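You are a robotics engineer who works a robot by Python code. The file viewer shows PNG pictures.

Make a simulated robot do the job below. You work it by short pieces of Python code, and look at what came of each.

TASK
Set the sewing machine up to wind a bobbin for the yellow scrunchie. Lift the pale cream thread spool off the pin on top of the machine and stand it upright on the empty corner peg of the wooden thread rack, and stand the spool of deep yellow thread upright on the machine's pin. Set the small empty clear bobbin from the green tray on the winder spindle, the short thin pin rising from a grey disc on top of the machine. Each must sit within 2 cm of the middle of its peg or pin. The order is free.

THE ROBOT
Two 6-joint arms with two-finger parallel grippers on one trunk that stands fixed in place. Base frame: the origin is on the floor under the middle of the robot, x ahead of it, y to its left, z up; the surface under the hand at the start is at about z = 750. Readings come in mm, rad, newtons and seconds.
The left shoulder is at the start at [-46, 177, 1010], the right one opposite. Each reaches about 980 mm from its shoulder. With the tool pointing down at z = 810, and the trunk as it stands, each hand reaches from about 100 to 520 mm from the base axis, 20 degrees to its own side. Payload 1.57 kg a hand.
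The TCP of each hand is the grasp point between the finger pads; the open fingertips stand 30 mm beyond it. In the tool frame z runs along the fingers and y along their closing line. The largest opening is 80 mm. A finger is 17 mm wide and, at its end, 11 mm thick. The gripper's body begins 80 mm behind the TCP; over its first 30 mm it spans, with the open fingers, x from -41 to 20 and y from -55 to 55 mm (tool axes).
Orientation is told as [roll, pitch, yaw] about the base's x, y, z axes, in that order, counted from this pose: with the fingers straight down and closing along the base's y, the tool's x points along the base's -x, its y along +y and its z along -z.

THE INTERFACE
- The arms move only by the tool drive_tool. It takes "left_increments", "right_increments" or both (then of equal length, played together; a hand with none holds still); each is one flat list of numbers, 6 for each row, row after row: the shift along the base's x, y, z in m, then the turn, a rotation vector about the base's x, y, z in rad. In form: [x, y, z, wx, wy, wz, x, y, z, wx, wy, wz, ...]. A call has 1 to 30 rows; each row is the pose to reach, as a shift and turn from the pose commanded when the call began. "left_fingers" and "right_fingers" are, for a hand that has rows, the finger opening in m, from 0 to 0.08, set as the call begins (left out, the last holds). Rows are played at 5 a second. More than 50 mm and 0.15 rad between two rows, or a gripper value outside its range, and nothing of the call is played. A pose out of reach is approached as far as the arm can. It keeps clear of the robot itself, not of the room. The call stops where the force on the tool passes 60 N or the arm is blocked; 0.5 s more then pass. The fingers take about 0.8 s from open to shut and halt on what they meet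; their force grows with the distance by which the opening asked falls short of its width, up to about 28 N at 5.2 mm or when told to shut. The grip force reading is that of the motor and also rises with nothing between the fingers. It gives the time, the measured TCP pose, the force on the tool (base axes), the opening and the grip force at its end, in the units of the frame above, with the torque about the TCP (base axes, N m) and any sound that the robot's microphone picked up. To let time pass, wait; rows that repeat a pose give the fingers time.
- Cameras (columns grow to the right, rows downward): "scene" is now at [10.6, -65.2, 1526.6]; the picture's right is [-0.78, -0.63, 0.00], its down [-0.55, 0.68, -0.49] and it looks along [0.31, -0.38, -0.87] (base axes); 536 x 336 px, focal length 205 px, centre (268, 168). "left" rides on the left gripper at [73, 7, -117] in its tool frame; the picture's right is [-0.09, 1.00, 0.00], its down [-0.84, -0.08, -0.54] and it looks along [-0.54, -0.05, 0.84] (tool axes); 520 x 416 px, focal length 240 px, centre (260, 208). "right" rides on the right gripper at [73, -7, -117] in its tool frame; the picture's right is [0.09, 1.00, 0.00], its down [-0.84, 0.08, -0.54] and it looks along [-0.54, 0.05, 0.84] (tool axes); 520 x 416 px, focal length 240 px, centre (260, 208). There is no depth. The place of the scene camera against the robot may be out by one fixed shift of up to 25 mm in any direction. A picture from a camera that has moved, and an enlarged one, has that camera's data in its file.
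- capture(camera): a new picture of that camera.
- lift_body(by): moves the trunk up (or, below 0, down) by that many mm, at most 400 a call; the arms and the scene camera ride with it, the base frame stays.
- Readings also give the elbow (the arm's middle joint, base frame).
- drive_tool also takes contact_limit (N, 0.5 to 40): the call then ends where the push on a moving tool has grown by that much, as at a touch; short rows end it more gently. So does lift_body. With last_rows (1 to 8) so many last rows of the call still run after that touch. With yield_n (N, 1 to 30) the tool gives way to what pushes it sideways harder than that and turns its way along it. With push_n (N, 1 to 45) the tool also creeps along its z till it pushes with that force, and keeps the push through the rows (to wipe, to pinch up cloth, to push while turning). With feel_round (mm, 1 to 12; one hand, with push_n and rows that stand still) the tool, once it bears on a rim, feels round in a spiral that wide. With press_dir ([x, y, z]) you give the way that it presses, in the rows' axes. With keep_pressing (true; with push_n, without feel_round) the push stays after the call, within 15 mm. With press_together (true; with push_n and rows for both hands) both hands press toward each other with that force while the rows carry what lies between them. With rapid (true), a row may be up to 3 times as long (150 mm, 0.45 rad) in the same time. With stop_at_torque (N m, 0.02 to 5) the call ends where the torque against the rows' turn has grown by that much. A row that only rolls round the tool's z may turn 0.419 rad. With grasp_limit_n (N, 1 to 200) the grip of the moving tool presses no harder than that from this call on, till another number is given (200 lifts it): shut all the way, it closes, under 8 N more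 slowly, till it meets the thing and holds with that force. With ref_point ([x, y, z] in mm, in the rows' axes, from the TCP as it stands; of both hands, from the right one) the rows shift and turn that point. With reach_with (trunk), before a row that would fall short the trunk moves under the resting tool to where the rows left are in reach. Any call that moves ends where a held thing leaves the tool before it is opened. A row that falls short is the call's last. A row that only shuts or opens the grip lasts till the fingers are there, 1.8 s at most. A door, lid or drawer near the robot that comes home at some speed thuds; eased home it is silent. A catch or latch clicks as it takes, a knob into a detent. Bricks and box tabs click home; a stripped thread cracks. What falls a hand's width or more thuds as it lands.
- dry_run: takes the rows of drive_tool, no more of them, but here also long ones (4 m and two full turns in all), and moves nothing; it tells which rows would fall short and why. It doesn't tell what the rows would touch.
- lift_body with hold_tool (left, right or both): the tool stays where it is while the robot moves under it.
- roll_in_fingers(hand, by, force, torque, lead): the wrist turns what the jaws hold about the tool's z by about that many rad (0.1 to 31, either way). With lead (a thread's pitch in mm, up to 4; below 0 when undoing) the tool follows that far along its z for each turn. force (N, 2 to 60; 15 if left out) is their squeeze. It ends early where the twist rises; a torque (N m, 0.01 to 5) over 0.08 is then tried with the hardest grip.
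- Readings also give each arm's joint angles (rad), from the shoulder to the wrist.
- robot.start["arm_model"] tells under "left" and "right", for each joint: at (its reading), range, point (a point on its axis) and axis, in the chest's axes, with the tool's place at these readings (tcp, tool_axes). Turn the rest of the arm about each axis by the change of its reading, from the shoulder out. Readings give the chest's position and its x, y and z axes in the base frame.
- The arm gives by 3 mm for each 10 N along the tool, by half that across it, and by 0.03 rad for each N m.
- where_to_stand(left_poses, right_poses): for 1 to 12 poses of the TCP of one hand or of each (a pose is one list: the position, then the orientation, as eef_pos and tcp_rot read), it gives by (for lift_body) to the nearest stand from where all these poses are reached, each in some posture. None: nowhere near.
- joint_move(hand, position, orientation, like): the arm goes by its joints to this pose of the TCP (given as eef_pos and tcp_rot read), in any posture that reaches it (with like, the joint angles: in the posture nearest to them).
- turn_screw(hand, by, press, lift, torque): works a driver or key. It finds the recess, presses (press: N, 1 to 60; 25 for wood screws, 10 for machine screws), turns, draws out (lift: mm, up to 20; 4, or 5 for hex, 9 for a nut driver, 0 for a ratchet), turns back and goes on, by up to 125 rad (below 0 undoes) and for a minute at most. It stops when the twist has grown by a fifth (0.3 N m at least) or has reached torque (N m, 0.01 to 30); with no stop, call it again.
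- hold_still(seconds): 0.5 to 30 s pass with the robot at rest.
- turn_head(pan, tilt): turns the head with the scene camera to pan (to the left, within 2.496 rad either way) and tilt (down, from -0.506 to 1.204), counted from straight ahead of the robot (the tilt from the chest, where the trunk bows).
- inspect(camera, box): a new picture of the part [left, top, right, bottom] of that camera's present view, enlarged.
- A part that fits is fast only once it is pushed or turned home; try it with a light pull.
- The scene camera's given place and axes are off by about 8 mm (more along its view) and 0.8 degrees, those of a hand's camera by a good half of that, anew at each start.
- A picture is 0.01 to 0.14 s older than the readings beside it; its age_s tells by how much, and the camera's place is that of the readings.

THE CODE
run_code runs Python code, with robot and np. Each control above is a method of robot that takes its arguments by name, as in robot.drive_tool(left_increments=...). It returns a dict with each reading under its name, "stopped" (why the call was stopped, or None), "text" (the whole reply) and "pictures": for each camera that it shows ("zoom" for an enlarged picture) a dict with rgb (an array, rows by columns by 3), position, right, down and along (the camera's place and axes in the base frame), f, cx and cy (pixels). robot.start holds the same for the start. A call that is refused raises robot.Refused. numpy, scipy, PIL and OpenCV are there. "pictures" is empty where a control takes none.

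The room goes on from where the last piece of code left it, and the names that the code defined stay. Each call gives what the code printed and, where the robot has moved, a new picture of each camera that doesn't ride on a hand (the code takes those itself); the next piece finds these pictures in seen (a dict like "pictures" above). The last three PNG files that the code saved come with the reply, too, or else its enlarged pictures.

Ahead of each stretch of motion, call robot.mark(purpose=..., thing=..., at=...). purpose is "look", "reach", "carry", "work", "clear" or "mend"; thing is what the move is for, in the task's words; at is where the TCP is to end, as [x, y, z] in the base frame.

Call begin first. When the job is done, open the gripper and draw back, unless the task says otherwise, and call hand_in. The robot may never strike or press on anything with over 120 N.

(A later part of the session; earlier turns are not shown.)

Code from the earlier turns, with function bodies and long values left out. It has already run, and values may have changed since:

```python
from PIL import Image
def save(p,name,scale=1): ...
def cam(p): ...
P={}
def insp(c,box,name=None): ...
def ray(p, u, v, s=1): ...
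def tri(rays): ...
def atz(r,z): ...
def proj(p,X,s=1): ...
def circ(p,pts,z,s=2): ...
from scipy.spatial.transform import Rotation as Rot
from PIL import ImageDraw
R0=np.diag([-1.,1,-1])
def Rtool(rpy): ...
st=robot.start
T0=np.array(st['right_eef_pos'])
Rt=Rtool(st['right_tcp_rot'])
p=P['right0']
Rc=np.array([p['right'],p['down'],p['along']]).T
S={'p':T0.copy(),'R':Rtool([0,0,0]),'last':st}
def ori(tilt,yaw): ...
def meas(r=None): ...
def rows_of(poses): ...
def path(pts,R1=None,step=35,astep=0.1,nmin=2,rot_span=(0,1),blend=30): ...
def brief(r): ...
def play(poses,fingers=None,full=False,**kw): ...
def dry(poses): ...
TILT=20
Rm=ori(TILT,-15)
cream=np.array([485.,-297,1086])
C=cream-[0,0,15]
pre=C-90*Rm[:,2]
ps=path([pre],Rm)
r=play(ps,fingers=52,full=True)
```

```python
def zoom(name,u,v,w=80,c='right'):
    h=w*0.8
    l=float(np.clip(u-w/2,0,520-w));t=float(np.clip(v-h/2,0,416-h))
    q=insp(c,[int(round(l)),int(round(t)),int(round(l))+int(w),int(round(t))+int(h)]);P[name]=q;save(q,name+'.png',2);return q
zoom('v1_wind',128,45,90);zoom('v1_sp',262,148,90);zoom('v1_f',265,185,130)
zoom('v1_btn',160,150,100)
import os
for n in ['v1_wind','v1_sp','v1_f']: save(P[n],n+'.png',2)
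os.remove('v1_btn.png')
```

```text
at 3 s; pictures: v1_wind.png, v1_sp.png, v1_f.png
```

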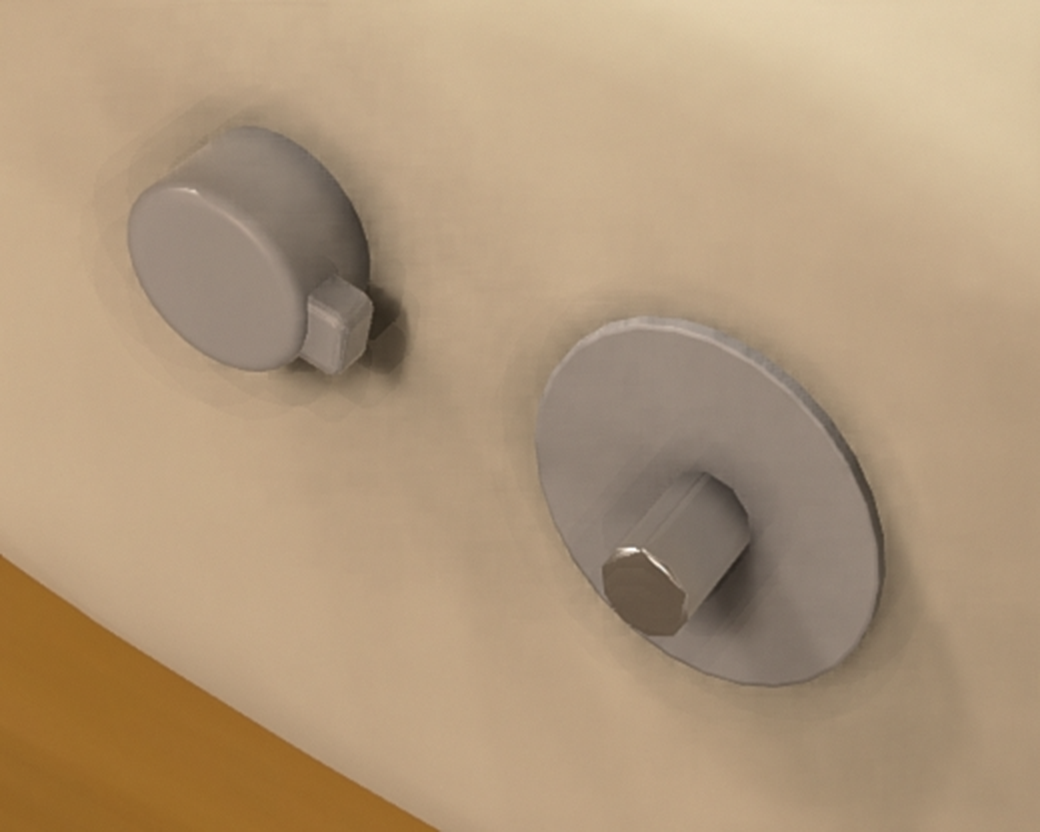

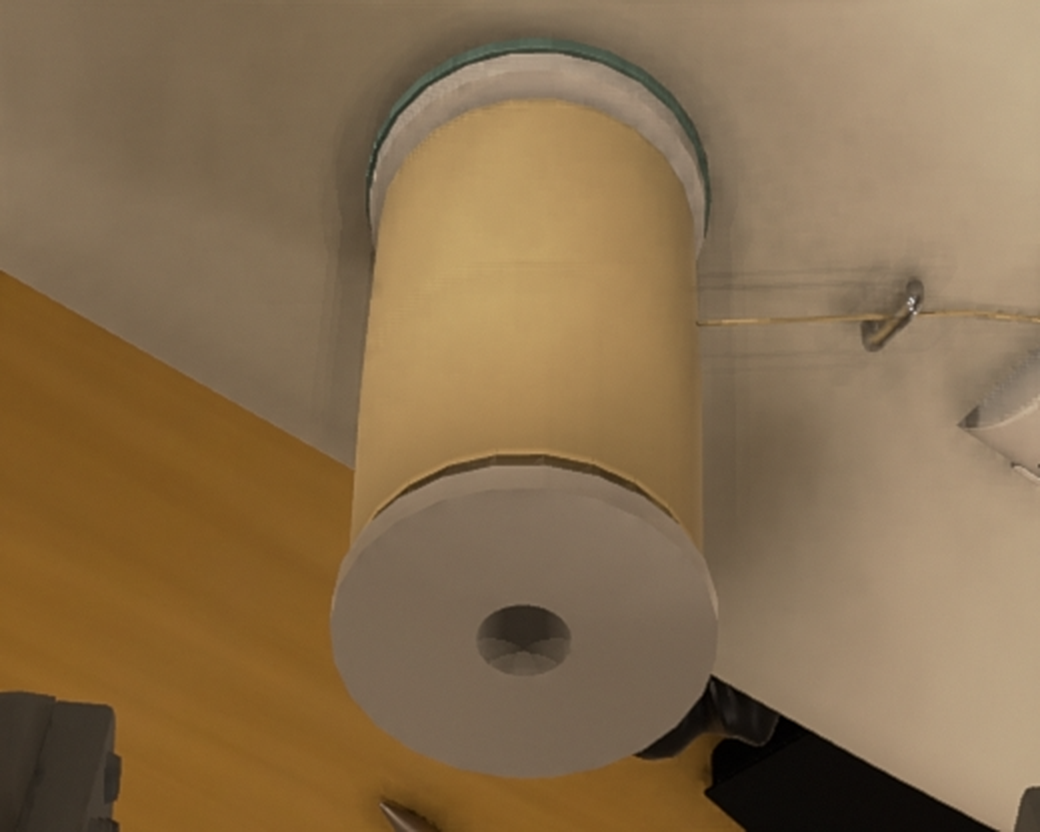

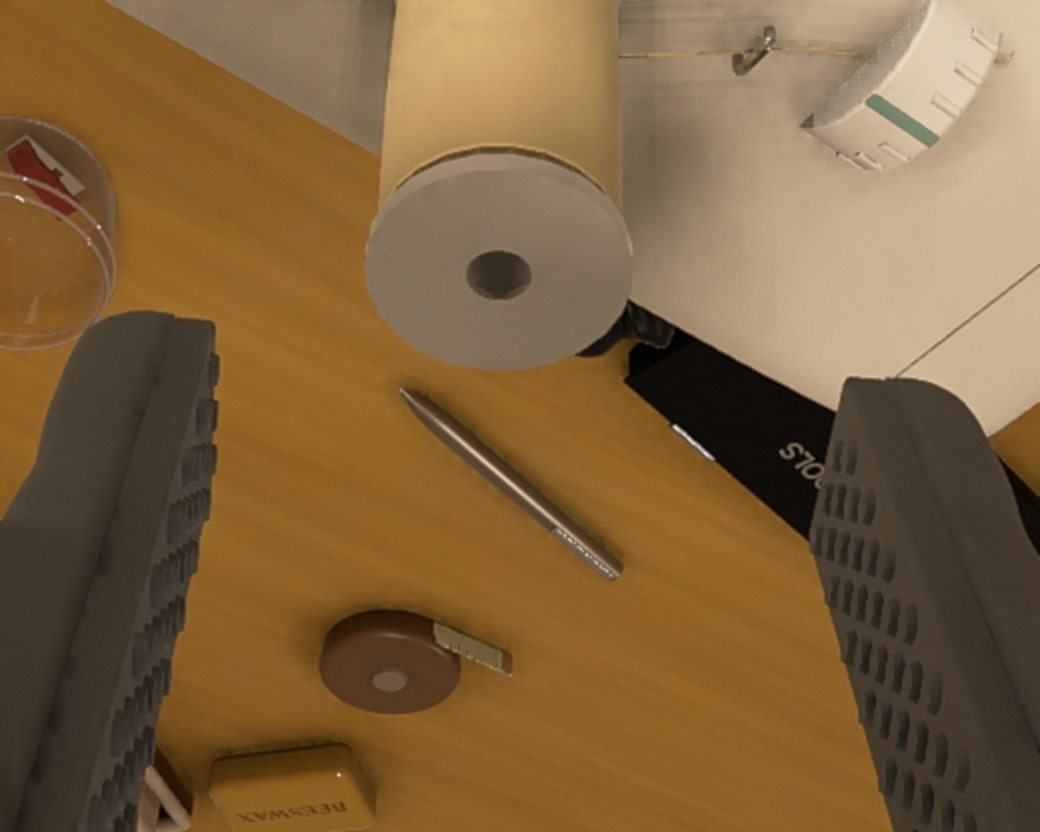

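```python
import cv2
from scipy.optimize import least_squares
from scipy.ndimage import map_coordinates, gaussian_filter
RCT=(Rt.T@Rc); u_,_,v_=np.linalg.svd(RCT);RCT=u_@v_   # nominal camera axes in tool
# refine nominal mount using both views
def campose(p):
    M=np.array([p['right'],p['down'],p['along']]).T;u_,_,v_=np.linalg.svd(M);return np.array(p['position'],float),u_@v_
o1,M1=campose(P['v1']);T1,Rt1=meas()
print(Rt1.T@(o1-T1),np.round(Rt1.T@M1,4).tolist())
CAL=np.zeros(6)
def cc(p,cal=None):
    cal=CAL if cal is None else cal
    o,M=campose(p);return o+M@cal[:3],M@Rot.from_rotvec(cal[3:]).as_matrix()
def nrm(p,uv,s=2):
    uv=np.atleast_2d(np.array(uv,float))/s;return np.c_[(uv[:,0]-p['cx'])/p['f'],(uv[:,1]-p['cy'])/p['f']]
def cproj(p,X,s=2):
    o,M=cc(p);v=(np.atleast_2d(X)-o)@M
    return np.c_[p['cx']+p['f']*v[:,0]/v[:,2],p['cy']+p['f']*v[:,1]/v[:,2]]*s
def cray(p,u,v,s=2):
    o,M=cc(p);d=M@np.r_[nrm(p,[u,v],s)[0],1];return o,d/np.linalg.norm(d)
def snap(p,pts,closed=True,rng=5,n=48,s=2):
    """pts: >=5 rough points on an ellipse (display px) ; returns edge points (display px)"""
    e=cv2.fitEllipseDirect(np.array(pts,np.float32));(cx,cy),(a,b),an=e;an=np.radians(an)
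    Rm_=np.array([[np.cos(an),-np.sin(an)],[np.sin(an),np.cos(an)]])
    if closed: th=np.linspace(0,2*np.pi,n,endpoint=False)
    else:
        q=(np.array(pts)-[cx,cy])@Rm_;t=np.unwrap(np.arctan2(q[:,1]/b,q[:,0]/a));th=np.linspace(t[0],t[-1],n)
    E=np.c_[a/2*np.cos(th),b/2*np.sin(th)]@Rm_.T+[cx,cy];N=np.c_[b*np.cos(th),a*np.sin(th)]@Rm_.T;N/=np.linalg.norm(N,axis=1)[:,None]
    return edges(p,E,N,rng,s)
def edges(p,E,N,rng=5,s=2):
    im=gaussian_filter(p['rgb'].astype(float),(0.7,0.7,0));ts=np.arange(-rng-1,rng+1.01,0.25);out=[]
    for e,nn in zip(E,N):
        tg=np.array([-nn[1],nn[0]]);prof=0
        for k in(-2,0,2):
            xy=(e+k*tg+ts[:,None]*nn)/s-0.5
            prof=prof+np.stack([map_coordinates(im[...,c],[xy[:,1],xy[:,0]],order=3 if False else 1,mode='nearest') for c in range(3)],1)
        g=np.linalg.norm(gaussian_filter(np.gradient(prof,axis=0),(3,0)),axis=1);g[:4]=0;g[-4:]=0
        i=np.argmax(g)
        if 4<i<len(ts)-5: out.append(e+ts[i]*nn)
    return np.array(out)
def show(p,name,sets,s=2):
    im=Image.fromarray(p['rgb']).resize((p['rgb'].shape[1]*s,p['rgb'].shape[0]*s),Image.LANCZOS);d=ImageDraw.Draw(im)
    for k,E in enumerate(sets):
        for u,v in np.atleast_2d(E): d.ellipse([u-1.5,v-1.5,u+1.5,v+1.5],fill=['red','cyan','lime','blue','magenta','yellow'][k%6])
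    im.save(name)
OBS=[]  # (view key, pic, feature, kind, normalized pts)
FEAT={}
def addc(view,pn,f,E): OBS.append((view,P[pn],f,'c',nrm(P[pn],E)))
def addp(view,pn,f,uv,s=2,sig=1): OBS.append((view,P[pn],f,('p',sig),nrm(P[pn],uv,s)))
E1=snap(P['v1_sp'],[(345,575),(331,630),(365,712),(440,763),(530,779),(620,761),(690,705),(717,630),(706,580)],closed=False)
E2=snap(P['v1_sp'],[(477,640),(490,614),(524,604),(560,616),(571,641),(558,666),(524,676),(490,665)],n=24)
E3=snap(P['v1_wind'],[(640,330),(760,368),(850,465),(880,570),(850,650),(770,686),(690,667),(580,570),(537,460),(560,370)],rng=6)
E4=snap(P['v1_wind'],[(602,572),(612,555),(645,552),(673,575),(687,600),(678,628),(650,634),(615,610)],n=24)
E5=snap(P['r_wind'],[(423,477),(450,415),(520,390),(585,412),(611,470),(585,537),(515,565),(450,540)])
E6=snap(P['r_wind'],[(505,526),(512,510),(528,504),(545,511),(551,526),(545,542),(528,548),(511,541)],n=24,rng=4)
E7=snap(P['r_f2'],[(312,691),(318,679),(333,675),(347,680),(351,690),(344,701),(330,705),(317,701)],n=24,rng=4)
E8=snap(P['r_f2'],[(262,668),(251,700),(262,730),(290,748),(325,753),(365,743),(392,722)],closed=False,n=24)
show(P['v1_sp'],'a.png',[E1,E2]);show(P['v1_wind'],'b.png',[E3,E4]);show(P['v1_btn'],'c.png',[])
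```

```text
[  72.59   -7.72 -117.29] [[0.0913, -0.8368, -0.5399], [0.9958, 0.0773, 0.0486], [0.0011, -0.542, 0.8404]]
at 3 s; pictures: a.png, b.png, c.png
```

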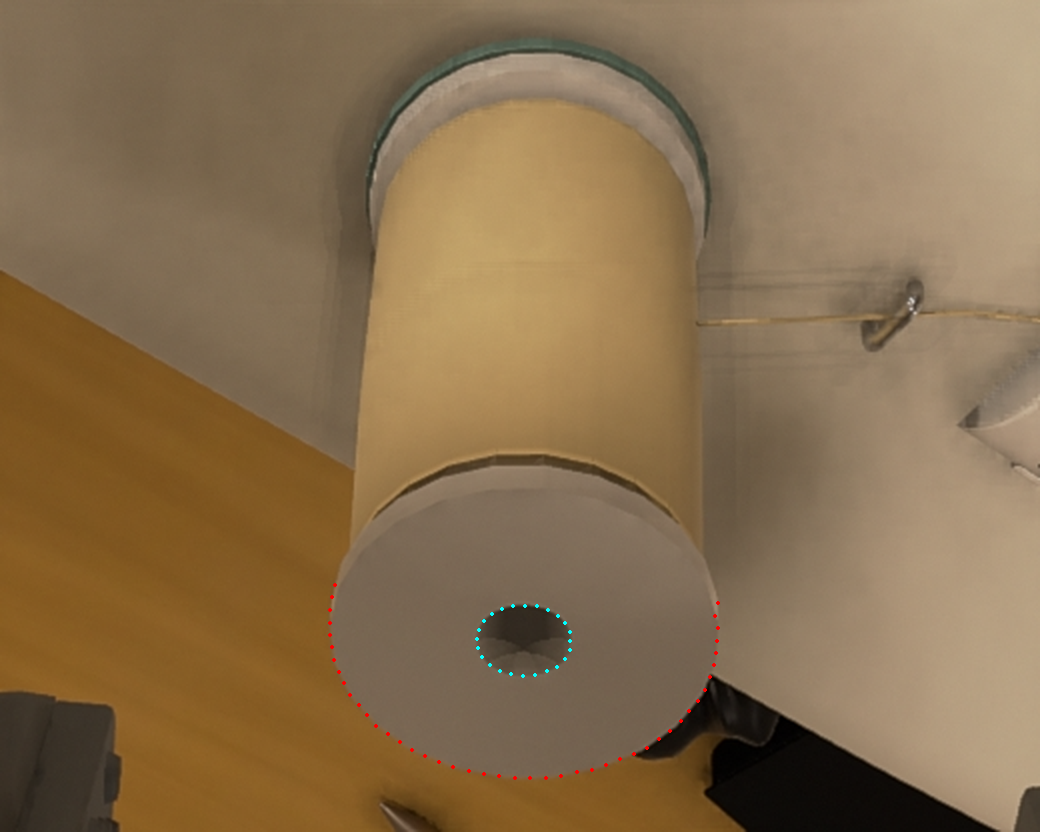

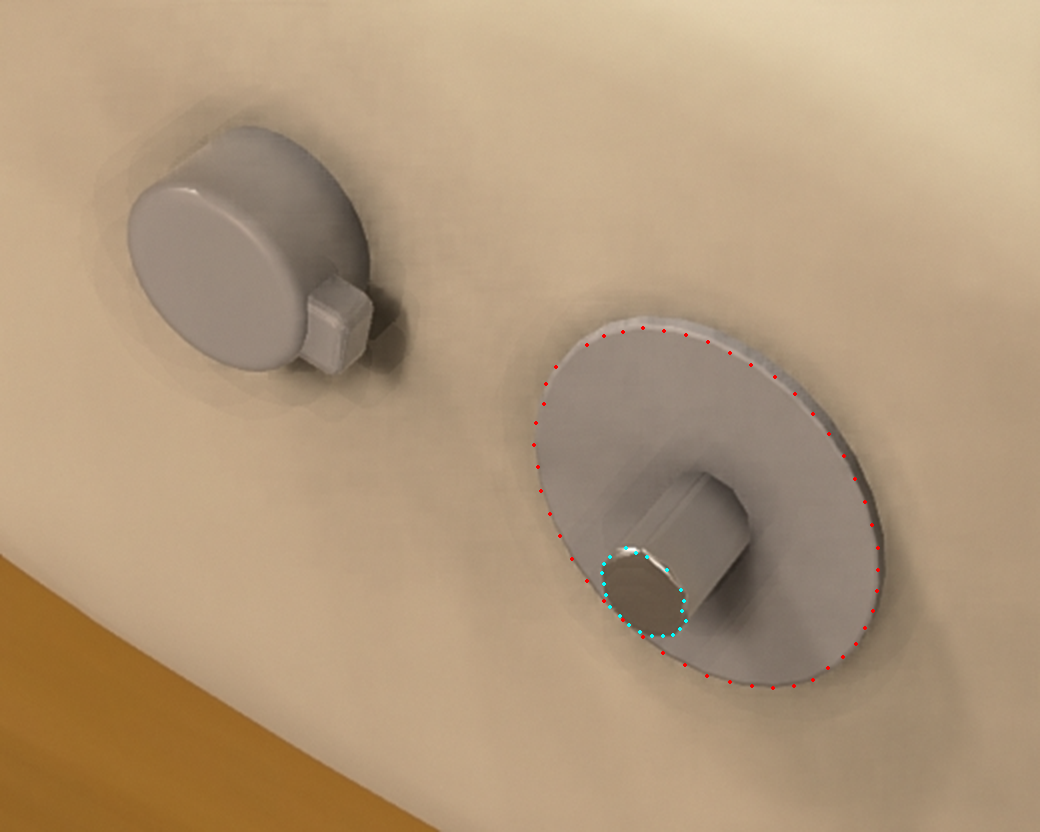

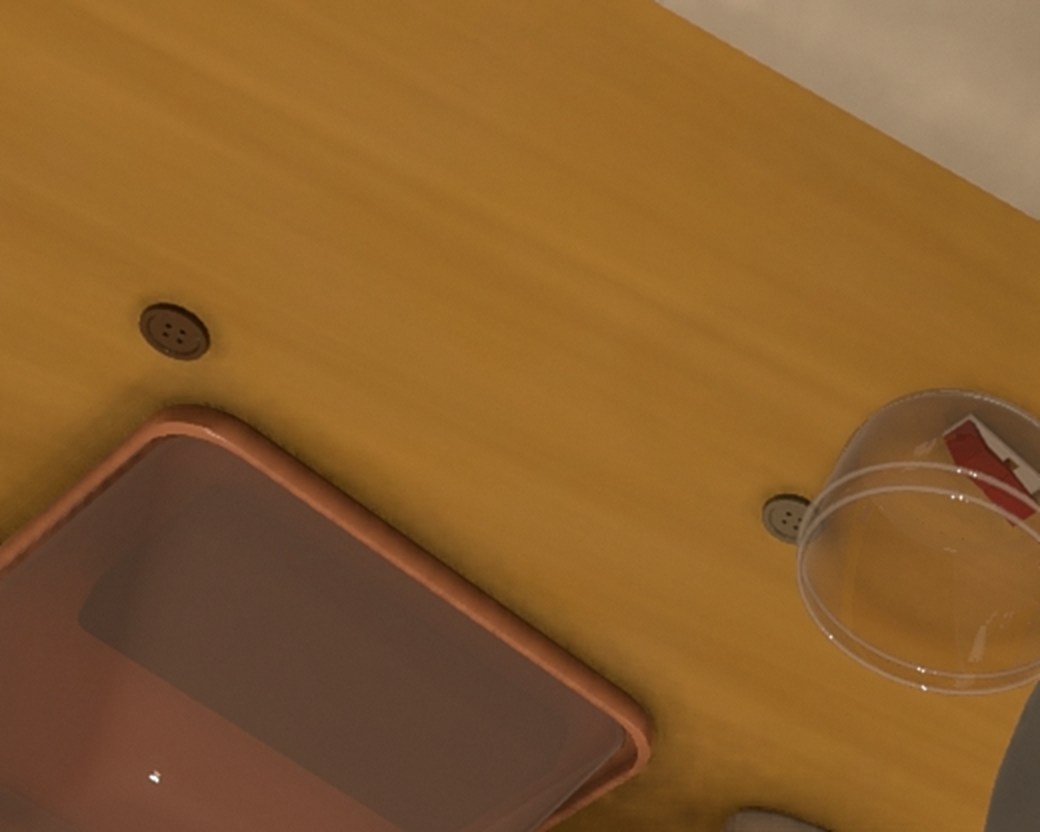

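```python
r=robot.capture(camera='right');print(r['text']);print(r.keys());print(cam(r['pictures']['right']))
OBS.clear()
addc('v1','v1_sp','cream',E1);addc('v1','v1_sp','cream/h',E2);addc('v1','v1_wind','disc',E3);addc('v1','v1_wind','spin',E4)
addc('v0','r_wind','disc',E5);addc('v0','r_wind','spin',E6);addc('v0','r_f2','cream/h',E7);addc('v0','r_f2','cream',E8)
addp('v0','r_f1','btn',(795,706));addp('v1','v1_btn','btn',(789,520))
addp('v0','r_wind','stop',(382,338));addp('v1','v1_wind','stop',(216,279),sig=2)
addp('v0','r_f3','tape',(482,492),sig=3);addp('v1','v1_f','tape',(390,680),sig=3)
addp('v0','r_f3','pen',(515,419),sig=3);addp('v1','v1_f','pen',(401,388),sig=3)
FEAT=dict(cream=[485,-297,1086,14.5,3.4],disc=[405,-377,1031,11,0],spin=[405,-377,1044,2.6,0],btn=[560,-570,752,0,0],stop=[386,-396,1040,0,0],tape=[700,-500,765,0,0],pen=[640,-440,755,0,0])
# finger corner observations: (pic, uv, side(y sign), x sign, opening)
FOB=[('r_f1',(684,170),-1,1,80),('r_f1',(691,388),-1,-1,80),('r_f2',(321,177),1,1,80),('r_f2',(264,383),1,-1,80),('v1_f',(215,321),-1,1,52),('v1_f',(847,377),1,1,52),('v1_f',(809,541),1,-1,52)]
PCT=np.array([72.5,-7.2,-117.35])
def solve(verbose=True,vs=0.3,rs=0.001):
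    global CAL,FG,VD
    names=list(FEAT);views=sorted({o[0] for o in OBS})
    x0=np.r_[CAL,[8.0,30,0],np.concatenate([FEAT[n] for n in names]),np.zeros(6*len(views))]
    def unpack(x):
        return x[:6],x[6:9],{n:x[9+5*i:14+5*i] for i,n in enumerate(names)},{v:x[9+5*len(names)+6*i:][:6] for i,v in enumerate(views)}
    def res(x,det=False):
        cal,fg,F,V=unpack(x);out=[cal[:3]/4,cal[3:]/0.008,[(fg[0]-8.3)/1,(fg[1]-30)/0.7,fg[2]/0.7]];D=[]
        for v in views: out+=[V[v][:3]/vs,V[v][3:]/rs]
        for n in names: out.append((F[n]-FEAT[n])/200)
        for view,p,f,kind,q in OBS:
            o,M=cc(p,cal);o=o+V[view][:3];M=Rot.from_rotvec(V[view][3:]).as_matrix()@M
            X=F[f.split('/')[0]]
            if kind=='c':
                R=X[4] if '/h' in f else X[3]
                d=np.c_[q,np.ones(len(q))]@M.T;Y=o+d*((X[2]-o[2])/d[:,2])[:,None]
                e=(np.linalg.norm(Y[:,:2]-X[:2],axis=1)-R);dist=np.linalg.norm(X[:3]-o)
                out.append(e/dist/0.0003/np.sqrt(max(1,len(q)/6)));D.append((view,f,round(float(np.sqrt((e**2).mean())),2)))
            else:
                v=(X[:3]-o)@M;e=v[:2]/v[2]-q[0];out.append(e/0.0004/kind[1]);D.append((view,f,np.round(e*v[2],2).tolist()))
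        Mc=RCT@Rot.from_rotvec(cal[3:]).as_matrix();oc=PCT+RCT@cal[:3]
        for pn,uv,sy,sx,op in FOB:
            v=(np.array([sx*fg[0],sy*(op/2+fg[2]),fg[1]])-oc)@Mc;e=v[:2]/v[2]-nrm(P[pn],uv)[0];out.append(e/0.002);D.append((pn,np.round(e*v[2],2).tolist()))
        if 'extra' in globals(): out.append(extra(F))
        return D if det else np.concatenate([np.ravel(a) for a in out])
    sol=least_squares(res,x0,loss='soft_l1',f_scale=2,x_scale='jac')
    CAL,FG,F,VD=unpack(sol.x);cov=np.linalg.inv(sol.jac.T@sol.jac);sd=np.sqrt(np.diag(cov))
    for n in names: FEAT[n]=F[n].copy()
    print('cost',round(sol.cost,1),'CAL',CAL[:3],np.degrees(CAL[3:]),'sd',sd[:3],np.degrees(sd[3:6]),'finger',FG)
    for i,n in enumerate(names): print(n,F[n],'sd',sd[9+5*i:12+5*i])
    if verbose: print(res(sol.x,True)); print({v:(np.round(VD[v][:3],2).tolist(),np.round(VD[v][3:]*1000,1).tolist()) for v in VD})
def extra(F):
    return np.r_[(F['disc'][:2]-F['spin'][:2])/0.1]
solve()
```

```text
taken
dict_keys(['stopped', 'text', 'taken', 'pictures'])
{'position': [347.9, -268.3, 1240.0], 'right': [0.171, 0.985, -0.03], 'down': [0.602, -0.08, 0.794], 'along': [0.78, -0.154, -0.607], 'f': 240.0, 'cx': 260.0, 'cy': 208.0, 'age_s': 0.124}
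cost 46.6 CAL [-3.53 -3.5  -1.8 ] [ 0.28  0.19 -0.11] sd [0.38 0.69 1.73] [0.16 0.12 0.14] finger [ 8.   29.94  0.5 ]
cream [ 484.16 -297.65 1084.02   14.5     3.53] sd [1.36 0.44 1.38]
disc [ 401.95 -379.94 1029.15   11.      0.  ] sd [1.33 0.44 1.45]
spin [ 401.86 -379.91 1042.32    2.59    0.  ] sd [1.31 0.43 1.45]
btn [ 732.5  -553.3   750.32    0.     -0.  ] sd [2.51 1.24 3.36]
stop [ 382.63 -398.96 1037.69   -0.     -0.  ] sd [1.3  0.46 1.49]
tape [ 996.95 -435.89  764.02   -0.      0.  ] sd [6.89 1.88 5.92]
pen [ 831.54 -396.97  757.48   -0.      0.  ] sd [5.14 1.49 5.51]
[('v1', 'cream', 0.09), ('v1', 'cream/h', 0.03), ('v1', 'disc', 0.11), ('v1', 'spin', 0.08), ('v0', 'disc', 0.3), ('v0', 'spin', 0.17), ('v0', 'cream/h', 0.1), ('v0', 'cream', 0.07), ('v0', 'btn', [-0.0, -0.08]), ('v1', 'btn', [0.01, 0.04]), ('v0', 'stop', [0.02, -0.06]), ('v1', 'stop', [-0.0, 0.03]), ('v0', 'tape', [0.45, 1.43]), ('v1', 'tape', [-0.45, -0.92]), ('v0', 'pen', [-0.31, -3.05]), ('v1', 'pen', [0.36, 1.24]), ('r_f1', [0.01, -0.01]), ('r_f1', [-0.06, 0.1]), ('r_f2', [0.04, -0.08]), ('r_f2', [0.07, 0.11]), ('v1_f', [0.08, 0.05]), ('v1_f', [-0.18, -0.01]), ('v1_f', [0.03, -0.18])]
{'v0': ([0.03, 0.01, 0.02], [0.2, 0.2, 0.1]), 'v1': ([-0.03, -0.01, -0.02], [-0.1, -0.2, -0.1])}
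at 3 s; pictures: none, as the robot has not moved
```

```python
PCT=np.array([72.42,-6.68,-117.43])
FEAT.pop('pen');FEAT.pop('tape');OBS[:]=[o for o in OBS if o[2] not in('pen','tape')]
solve(False)
def tcp_of(p):
    o,M=campose(p);R=M@RCT.T;return o-R@PCT,R
def tcpnow():
    p=robot.capture(camera='right')['pictures']['right'];T,R=tcp_of(p)
    print('settled tcp',T,'err',T-S['p'],'rot err deg',np.degrees(Rot.from_matrix(R@S['R'].T).as_rotvec()));return T,R,p
tcpnow()
C=FEAT['cream'][:3]-[0,0,15]
G1=C-15*Rm[:,2]
robot.mark(purpose='reach',thing='pale cream thread spool',at=[float(x) for x in G1])
r=play(path([G1],step=22),fingers=46)
T,R,p=tcpnow();P['v2']=p;save(p,'v2.png',2)
u,v=cproj(p,FEAT['cream'][:3]-[0,0,20],1)[0];q=zoom('v2_sp',u,v,140)
show(q,'v2_sp.png',[cproj(q,[FEAT['cream'][:3]+14.5*np.array([np.cos(a),np.sin(a),0]) for a in np.linspace(0,6.28,30)])])
```

```text
cost 39.5 CAL [-4.05 -3.64 -1.63] [ 0.29  0.2  -0.12] sd [0.38 0.69 1.72] [0.16 0.12 0.15] finger [ 7.99 29.95  0.47]
cream [ 484.13 -298.15 1083.75   14.51    3.53] sd [1.35 0.44 1.38]
disc [ 401.9  -380.46 1028.93   11.      0.  ] sd [1.32 0.44 1.45]
spin [ 401.81 -380.43 1042.1     2.59    0.  ] sd [1.31 0.44 1.44]
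btn [ 732.53 -553.8   749.91    0.      0.  ] sd [2.51 1.24 3.39]
stop [ 382.58 -399.48 1037.48    0.      0.  ] sd [1.3  0.46 1.49]
settled tcp [ 454.13 -289.22 1154.23] err [-1.14 -0.19 -1.35] rot err deg [0.18 0.07 0.2 ]
t 4.1 stopped None pos [479.0, -298.5, 1083.5] rot [0.002, -0.347, -0.258] F [0.1, 0.0, -0.1] T [0.0, -0.01, 0.01] w 46.2 g 0.0
settled tcp [ 478.64 -296.37 1083.43] err [-0.54  0.45  0.59] rot err deg [0.21 0.12 0.15]
at 4 s; pictures: scene, v2.png, v2_sp.png
```

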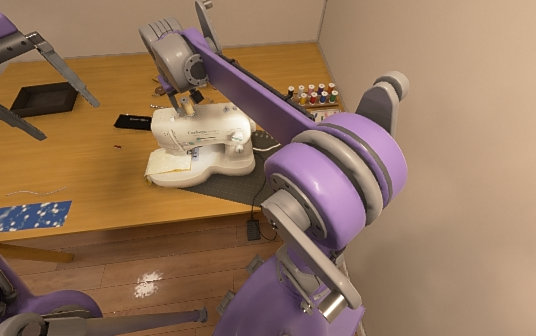

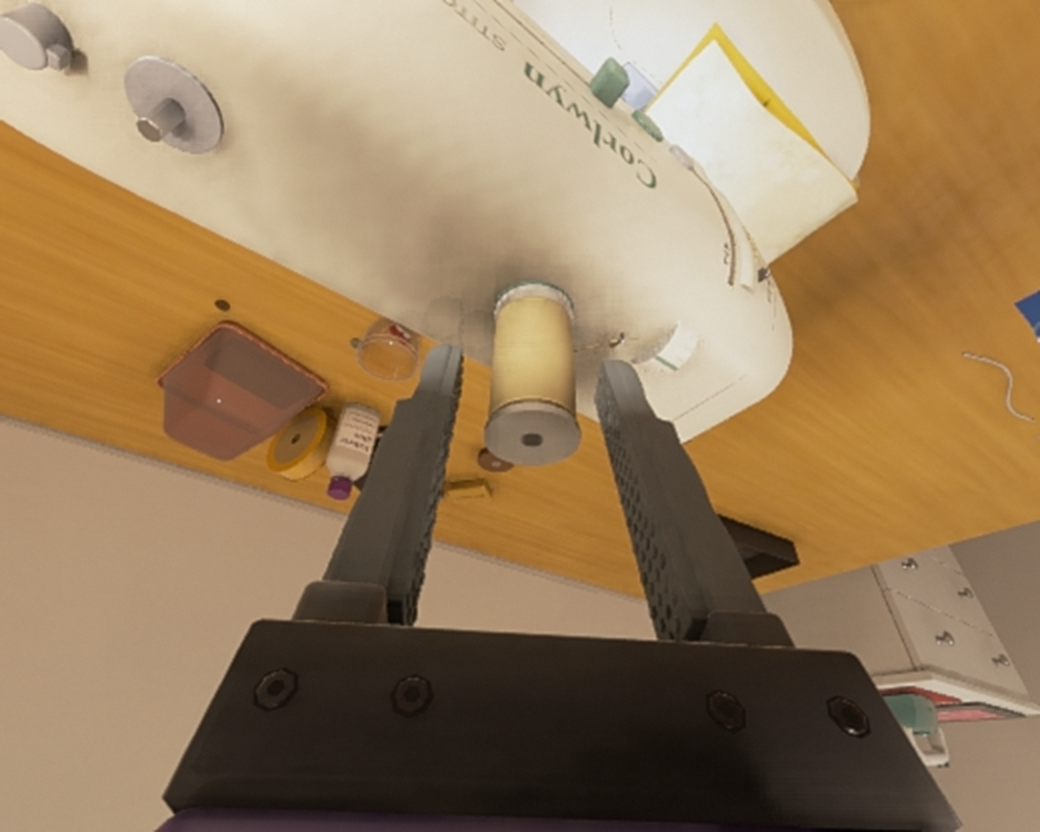

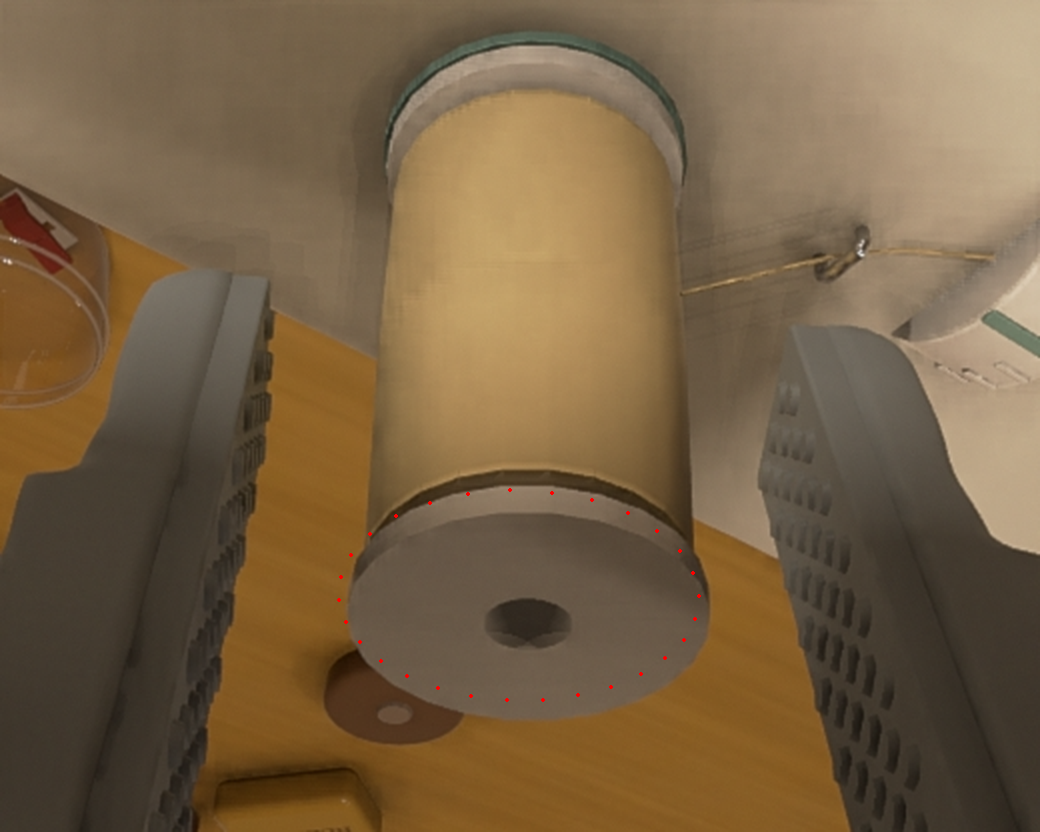

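```python
def ring(X,R,a0=0,a1=360,n=40,axis=None):
    a=np.radians(np.linspace(a0,a1,n,endpoint=(a1-a0)<360));return np.array(X[:3])+R*np.c_[np.cos(a),np.sin(a),0*a]
Ea=snap(P['v2_sp'],[(349,605),(370,660),(440,704),(530,719),(620,704),(690,660),(710,605)],closed=False)
Eb=snap(P['v2_sp'],[(486,623),(498,605),(529,598),(560,605),(572,623),(560,641),(529,649),(498,641)],n=24)
Ec=snap(P['v2_sp'],[(375,560),(420,532),(470,517),(530,512),(590,518),(640,534),(685,562)],closed=False,n=20)
q=zoom('v2_wind',85,55,90)
addc('v2','v2_sp','cream',np.r_[Ea,Ec]);addc('v2','v2_sp','cream/h',Eb)
FOB+= [('v2_sp',(270,279),-1,1,46.2),('v2_sp',(792,326),1,1,46.2),('v2_sp',(757,483),1,-1,46.2)]
show(P['v2_sp'],'a.png',[Ea,Eb,Ec])
q=zoom('v2_btn',150,165,110)
```

```text
at 4 s; pictures: v2_wind.png, a.png, v2_btn.png
```

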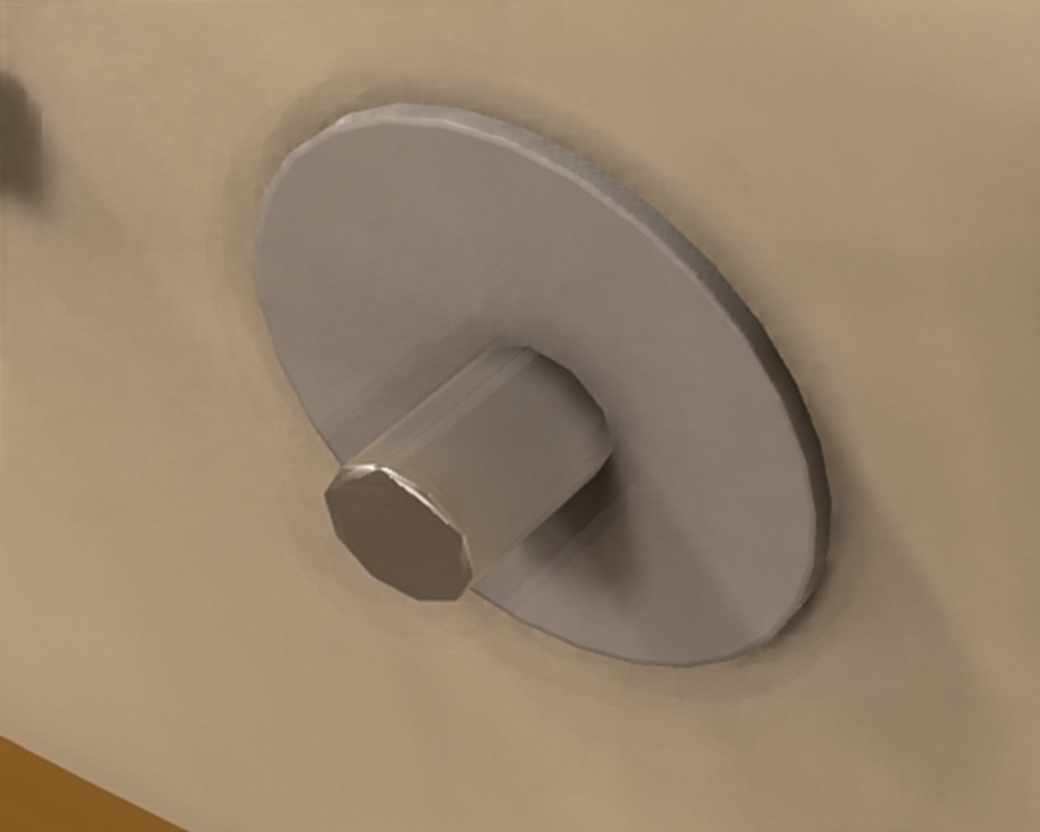

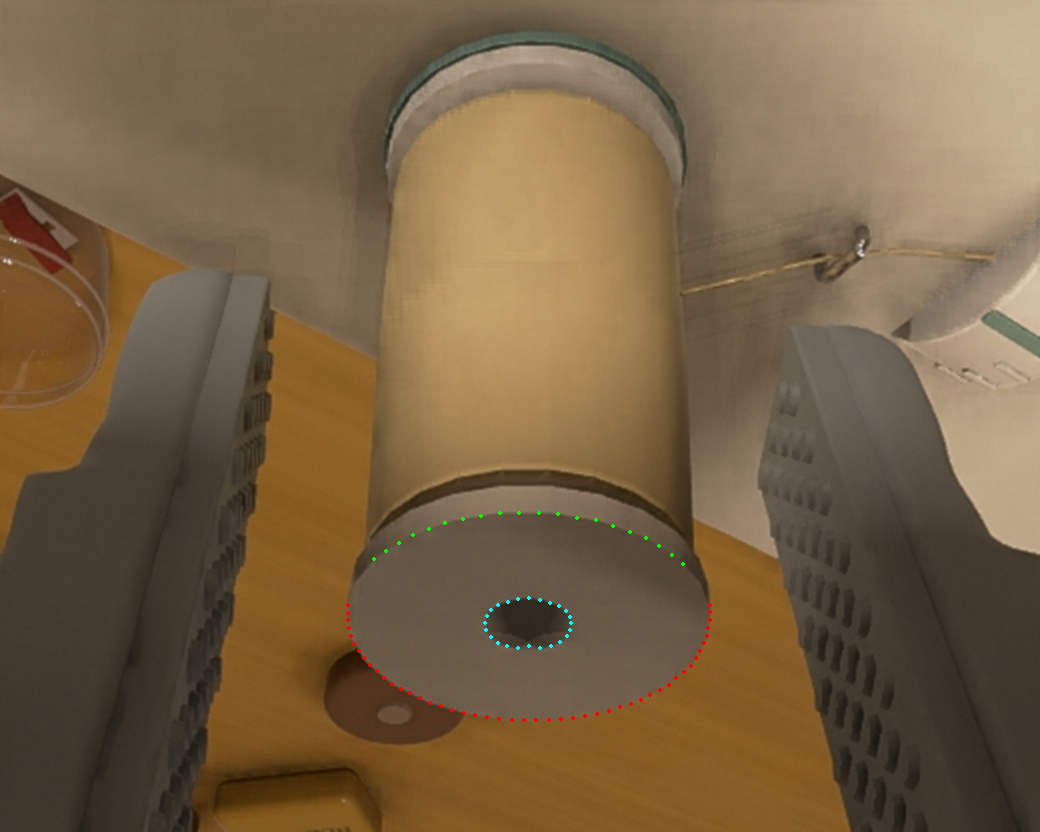

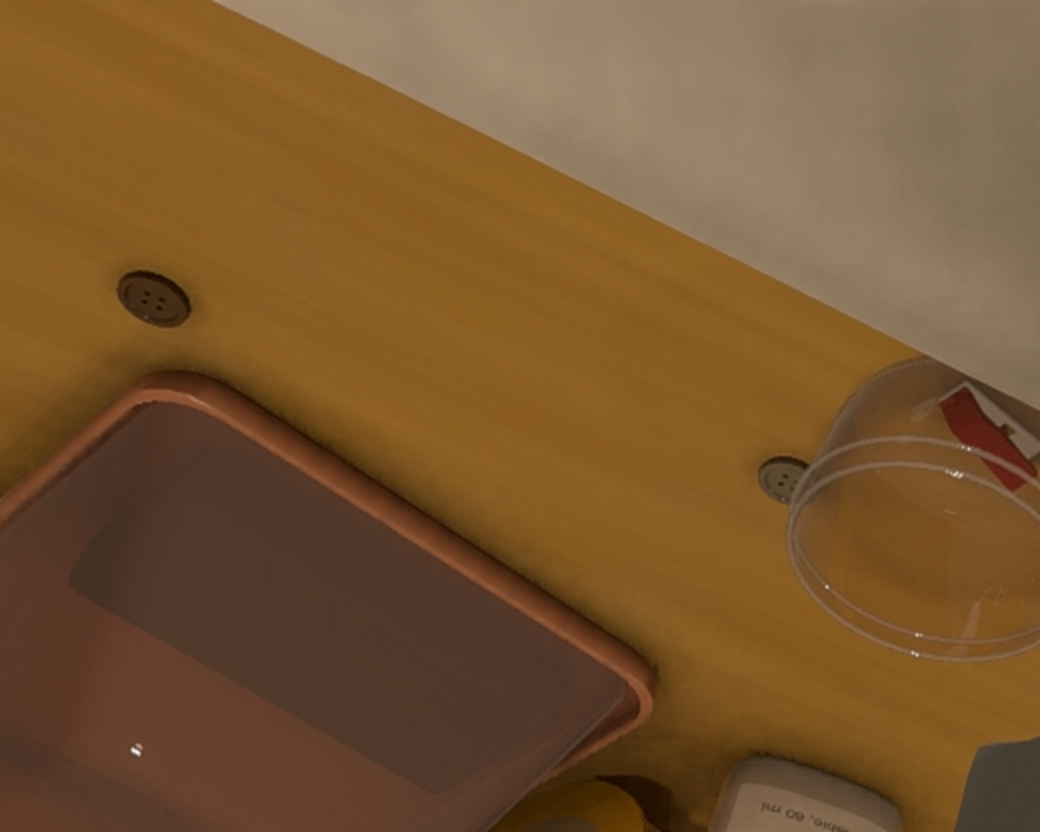

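```python
Ed=snap(P['v2_wind'],[(330,445),(270,335),(256,240),(290,165),(400,123),(530,162),(680,260),(780,400),(814,510),(790,615),(690,665),(580,645),(490,602)],closed=False,rng=8)
Ee=snap(P['v2_wind'],[(326,495),(350,475),(380,469),(420,497),(462,537),(471,578),(455,599),(415,597),(365,568),(333,530)],n=24)
addc('v2','v2_wind','disc',Ed);addc('v2','v2_wind','spin',Ee)
addp('v2','v2_btn','btn',(785,482));addp('v2','v2_btn','btn2',(153,301));addp('v1','v1_btn','btn2',(174,333));FEAT['btn2']=[650,-700,751,0,0]
addp('v2','v2_sp','tape',(394,714));addp('v1','v1_f','tape',(390,680));FEAT['tape']=[997,-436,764,0,0]
solve(vs=0.7,rs=0.0015)
def vpose(view,pn):
    o,M=cc(P[pn]);return o+VD[view][:3],Rot.from_rotvec(VD[view][3:]).as_matrix()@M
def tool_from_cam(o,M):
    Mc=RCT@Rot.from_rotvec(CAL[3:]).as_matrix();oc=PCT+RCT@CAL[:3];R=M@Mc.T;return o-R@oc,R
T,R=tool_from_cam(*vpose('v2','v2_sp'));print('tcp',T,'cmd',S['p'],'spool top in tool',R.T@(FEAT['cream'][:3]-T),'C in tool',R.T@(FEAT['cream'][:3]-[0,0,15]-T))
Ef=snap(P['v2_sp'],[(389,150),(410,98),(460,61),(530,44),(600,58),(655,95),(682,150)],closed=False,rng=4)
o,M=vpose('v2','v2_sp');d=np.c_[nrm(P['v2_sp'],Ef),np.ones(len(Ef))]@M.T
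def f(x):
    Y=o+d*((x[2]-o[2])/d[:,2])[:,None];return np.linalg.norm(Y[:,:2]-x[:2],axis=1)-14.5
print('spool bottom',least_squares(f,[484,-298,1030],loss='soft_l1',f_scale=0.1).x)
```

```text
cost 76.4 CAL [-4.51 -3.82 -1.88] [ 0.24  0.35 -0.09] sd [0.42 0.53 1.64] [0.11 0.14 0.13] finger [ 8.08 29.9   0.53]
cream [ 483.55 -297.71 1085.16   14.46    3.51] sd [1.3  0.56 1.56]
disc [ 401.56 -379.8  1030.32   10.96   -0.  ] sd [1.17 0.53 1.62]
spin [ 401.49 -379.79 1043.43    2.58    0.  ] sd [1.17 0.53 1.6 ]
btn [ 731.52 -551.72  751.81    0.      0.  ] sd [2.56 1.68 3.18]
stop [ 382.32 -398.81 1038.78    0.      0.  ] sd [1.16 0.56 1.63]
btn2 [ 656.11 -677.43  749.87    0.     -0.  ] sd [3.56 4.33 5.1 ]
tape [ 995.13 -433.89  767.07   -0.      0.  ] sd [8.86 2.72 6.14]
[('v1', 'cream', 0.09), ('v1', 'cream/h', 0.03), ('v1', 'disc', 0.11), ('v1', 'spin', 0.09), ('v0', 'disc', 0.31), ('v0', 'spin', 0.17), ('v0', 'cream/h', 0.09), ('v0', 'cream', 0.06), ('v0', 'btn', [-0.04, -0.12]), ('v1', 'btn', [0.04, -0.07]), ('v0', 'stop', [0.02, -0.05]), ('v1', 'stop', [-0.0, 0.03]), ('v2', 'cream', 0.05), ('v2', 'cream/h', 0.11), ('v2', 'disc', 0.12), ('v2', 'spin', 0.05), ('v2', 'btn', [-0.0, 0.11]), ('v2', 'btn2', [-0.03, -0.05]), ('v1', 'btn2', [0.04, 0.06]), ('v2', 'tape', [0.1, 0.0]), ('v1', 'tape', [-0.12, -0.0]), ('r_f1', [-0.0, -0.0]), ('r_f1', [-0.08, 0.27]), ('r_f2', [0.06, -0.07]), ('r_f2', [0.04, 0.26]), ('v1_f', [0.08, 0.06]), ('v1_f', [-0.14, 0.01]), ('v1_f', [0.01, -0.03]), ('v2_sp', [0.01, 0.02]), ('v2_sp', [-0.13, -0.09]), ('v2_sp', [0.15, -0.56])]
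{'v0': ([0.3, 0.15, 0.02], [0.1, 0.4, -0.0]), 'v1': ([-0.01, 0.32, 1.01], [0.1, 0.5, -0.8]), 'v2': ([-0.29, -0.49, -1.06], [0.2, -1.0, 0.7])}
tcp [ 478.45 -296.76 1082.48] cmd [ 479.17 -296.82 1082.84] spool top in tool [-5.77  0.4  -0.76] C in tool [-0.67  0.34 13.35]
spool bottom [ 484.14 -297.81 1029.46]
at 4 s; pictures: none, as the robot has not moved
```

```python
robot.mark(purpose='reach',thing='pale cream thread spool',at=[float(x) for x in G1])
r=play([(S['p'],S['R'])],fingers=0,grasp_limit_n=16)
Ey=snap(P['r_peg'],[(121,292),(140,250),(180,238),(250,262),(285,310),(292,360),(272,397),(240,408),(160,378)],rng=7)
Eyh=snap(P['r_peg'],[(185,320),(190,307),(202,303),(217,310),(224,327),(219,341),(207,345),(192,338)],n=24)
Ek=snap(P['r_peg'],[(212,712),(228,678),(270,665),(335,685),(368,730),(373,770),(355,805),(315,816),(245,785)],rng=7)
addc('v0','r_peg','yel',Ey);addc('v0','r_peg','yel/h',Eyh);addc('v0','r_peg','blk',Ek)
FEAT['yel']=[350,-815,820,14.5,3.5];FEAT['blk']=[425,-817,820,14.5,3.5]
def extra(F):
    e=[(F['disc'][:2]-F['spin'][:2])/0.1]
    for n in ['yel','blk','wht','red','pnk']:
        if n in F: e.append([(F[n][3]-F['cream'][3])/0.03,(F[n][2]-F['yel'][2])/0.2])
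    return np.concatenate(e)
solve(False,vs=0.7,rs=0.0015)
zb=FEAT['yel'][2]-55.3
pb=atz(cray(P['r_peg'],583,497),zb);print('peg base',pb)
for z in [795,800,805,810]:print(atz(cray(P['r_peg'],493,536),z))
q=zoom('v3_sp',265,190,140)
print('wall',[atz(ray(seen['scene'],u,v),750) for u,v in [(316,42),(345,128)]])
```

```text
t 5.6 stopped None pos [478.8, -298.5, 1083.2] rot [0.002, -0.347, -0.258] F [0.0, 0.1, 0.6] T [-0.01, -0.01, -0.01] w 27.9 g 16.8
cost 96.2 CAL [-4.58 -3.74 -2.  ] [ 0.26  0.37 -0.07] sd [0.42 0.53 1.64] [0.11 0.14 0.13] finger [ 8.09 29.89  0.55]
cream [ 483.43 -297.66 1085.28   14.46    3.51] sd [1.3  0.55 1.56]
disc [ 401.43 -379.72 1030.46   10.96   -0.  ] sd [1.18 0.53 1.62]
spin [ 401.36 -379.71 1043.57    2.58    0.  ] sd [1.17 0.53 1.6 ]
btn [ 731.15 -551.39  751.94    0.      0.  ] sd [2.56 1.68 3.18]
stop [ 382.19 -398.73 1038.92    0.      0.  ] sd [1.16 0.56 1.64]
btn2 [ 655.75 -677.    750.03    0.     -0.  ] sd [3.56 4.33 5.1 ]
tape [ 994.73 -433.62  767.11   -0.      0.  ] sd [8.85 2.71 6.14]
yel [ 342.29 -804.09  835.99   14.45    3.39] sd [1.87 2.49 4.13]
blk [ 416.01 -806.45  836.     14.47    3.5 ] sd [2.11 2.52 4.13]
peg base [ 378.77 -770.54  780.69]
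[ 384.42 -782.49  795.  ]
[ 383.14 -779.91  800.  ]
[ 381.86 -777.33  805.  ]
[ 380.59 -774.75  810.  ]
wall [array([  641.4 , -1362.49,   750.  ]), array([ 132.96, -819.36,  750.  ])]
at 6 s; pictures: scene, v3_sp.png
```

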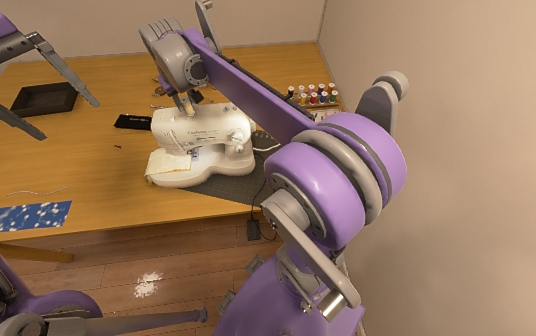

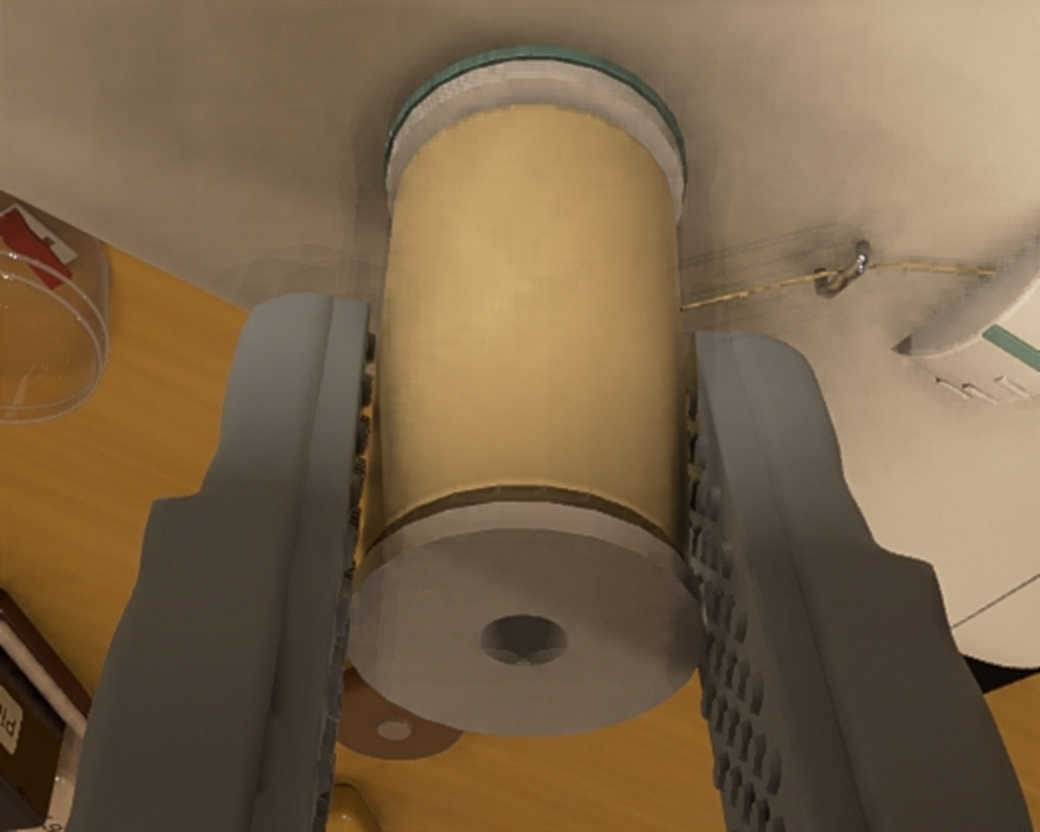

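```python
def path2(pts,R1=None,step=40,acc=12,slow0=(0,0),slow1=(0,0),rot=(0,0),blend=60):
    """rounded polyline; speed in mm/row limited by step, acc, and slow zones; the turn runs from rot[0] mm after the start to rot[1] mm before the end"""
    R1=S['R'] if R1 is None else R1
    W=[S['p']]+[np.array(x,float) for x in pts];dense=[W[0]]
    for i in range(1,len(W)-1):
        a,b,c=W[i-1],W[i],W[i+1];bl=blend[i-1] if hasattr(blend,'__len__') else (blend,blend)
        s=b+(a-b)/np.linalg.norm(a-b)*bl[0];e=b+(c-b)/np.linalg.norm(c-b)*bl[1]
        for t in np.linspace(0,1,25): dense.append((1-t)**2*s+2*t*(1-t)*b+t*t*e)
    dense.append(W[-1]);dense=np.array(dense)
    L=np.r_[0,np.cumsum(np.linalg.norm(np.diff(dense,axis=0),axis=1))];Lt=L[-1]
    s=np.linspace(0,Lt,2001);v=np.full_like(s,step)
    v=np.minimum(v,np.sqrt(2*acc*s+9));v=np.minimum(v,np.sqrt(2*acc*(Lt-s)+4))
    if slow0[0]: v=np.minimum(v,np.sqrt(slow0[1]**2+2*acc*np.maximum(0,s-slow0[0])))
    if slow1[0]: v=np.minimum(v,np.sqrt(slow1[1]**2+2*acc*np.maximum(0,Lt-s-slow1[0])))
    t=np.r_[0,np.cumsum(np.diff(s)/(0.5*(v[1:]+v[:-1])))];n=int(np.ceil(t[-1]))
    rv=Rot.from_matrix(R1@S['R'].T).as_rotvec();poses=[]
    for k in range(1,n+1):
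        sk=np.interp(k/n*t[-1],t,s);w=np.clip((sk-rot[0])/(Lt-rot[0]-rot[1]),0,1);w=0.5*w+0.5*w*w*(3-2*w)
        poses.append((np.array([np.interp(sk,L,dense[:,j]) for j in range(3)]),Rot.from_rotvec(rv*w).as_matrix()@S['R']))
    return poses
def table(ps):
    pv,Rv=S['p'],S['R']
    for p,R in ps: print(np.round(p),round(float(np.linalg.norm(p-pv))),round(float(Rot.from_matrix(R@Rv.T).magnitude()),2),end=' | ');pv,Rv=p,R
    print()
Rr=ori(TILT,-45)
bot_tool=Rm.T@(np.array([484.0,-297.8,1030])-np.array([478.5,-296.8,1082.5]));print(bot_tool)
above=np.array([380,-774,853.])-Rr@bot_tool
ps=path2([S['p']+[0,0,105],[405,-640,1165],above],Rr,step=45,slow0=(50,16),rot=(70,60),blend=[(42,90),(120,130)])
table(ps);dry(ps)
```

```text
[12.72  0.46 51.24]
[ 479. -297. 1092.] 9 0.0 | [ 479. -297. 1107.] 16 0.0 | [ 479. -297. 1123.] 16 0.0 | [ 479. -297. 1139.] 16 0.0 | [ 478. -302. 1164.] 25 0.01 | [ 471. -334. 1180.] 36 0.02 | [ 462. -377. 1182.] 44 0.03 | [ 453. -420. 1180.] 44 0.04 | [ 443. -463. 1177.] 44 0.04 | [ 434. -506. 1174.] 44 0.05 | [ 425. -549. 1170.] 44 0.05 | [ 416. -590. 1157.] 44 0.05 | [ 408. -628. 1136.] 44 0.05 | [ 400. -660. 1107.] 44 0.05 | [ 395. -686. 1072.] 44 0.04 | [ 390. -706. 1033.] 44 0.04 | [ 386. -726.  994.] 44 0.03 | [ 382. -745.  957.] 42 0.02 | [ 378. -758.  929.] 31 0.0 | [ 377. -767.  912.] 19 0.0 | [ 376. -770.  906.] 8 0.0 | 
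21 rows: every row is in reach
at 6 s; pictures: scene
```

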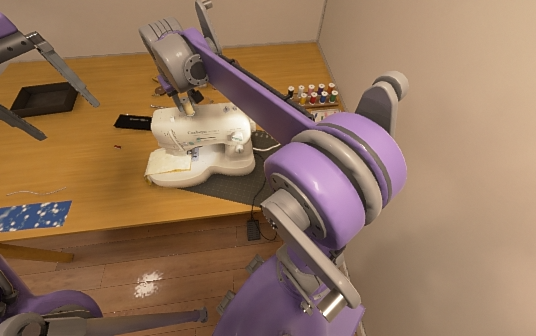

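```python
ps=path2([S['p']+[0,0,112],[405,-640,1160],above],Rr,step=45,slow0=(52,16),rot=(80,60),blend=[(38,90),(120,130)])
robot.mark(purpose='carry',thing='pale cream thread spool',at=[float(x) for x in above-[0,0,75]])
r=play(ps)
T,R,p=tcpnow();P['v4']=p;save(p,'v4.png',2)
q=zoom('v4_sp',265,170,180)
```

```text
t 10.3 stopped None pos [375.0, -770.9, 905.0] rot [-0.002, -0.352, -0.786] F [0.1, -0.3, 0.0] T [0.0, -0.05, -0.06] w 27.9 g 16.4
settled tcp [ 374.8  -769.6   904.36] err [-0.94  0.78 -1.14] rot err deg [-0.06 -0.11 -0.01]
at 10 s; pictures: scene, v4.png, v4_sp.png
```

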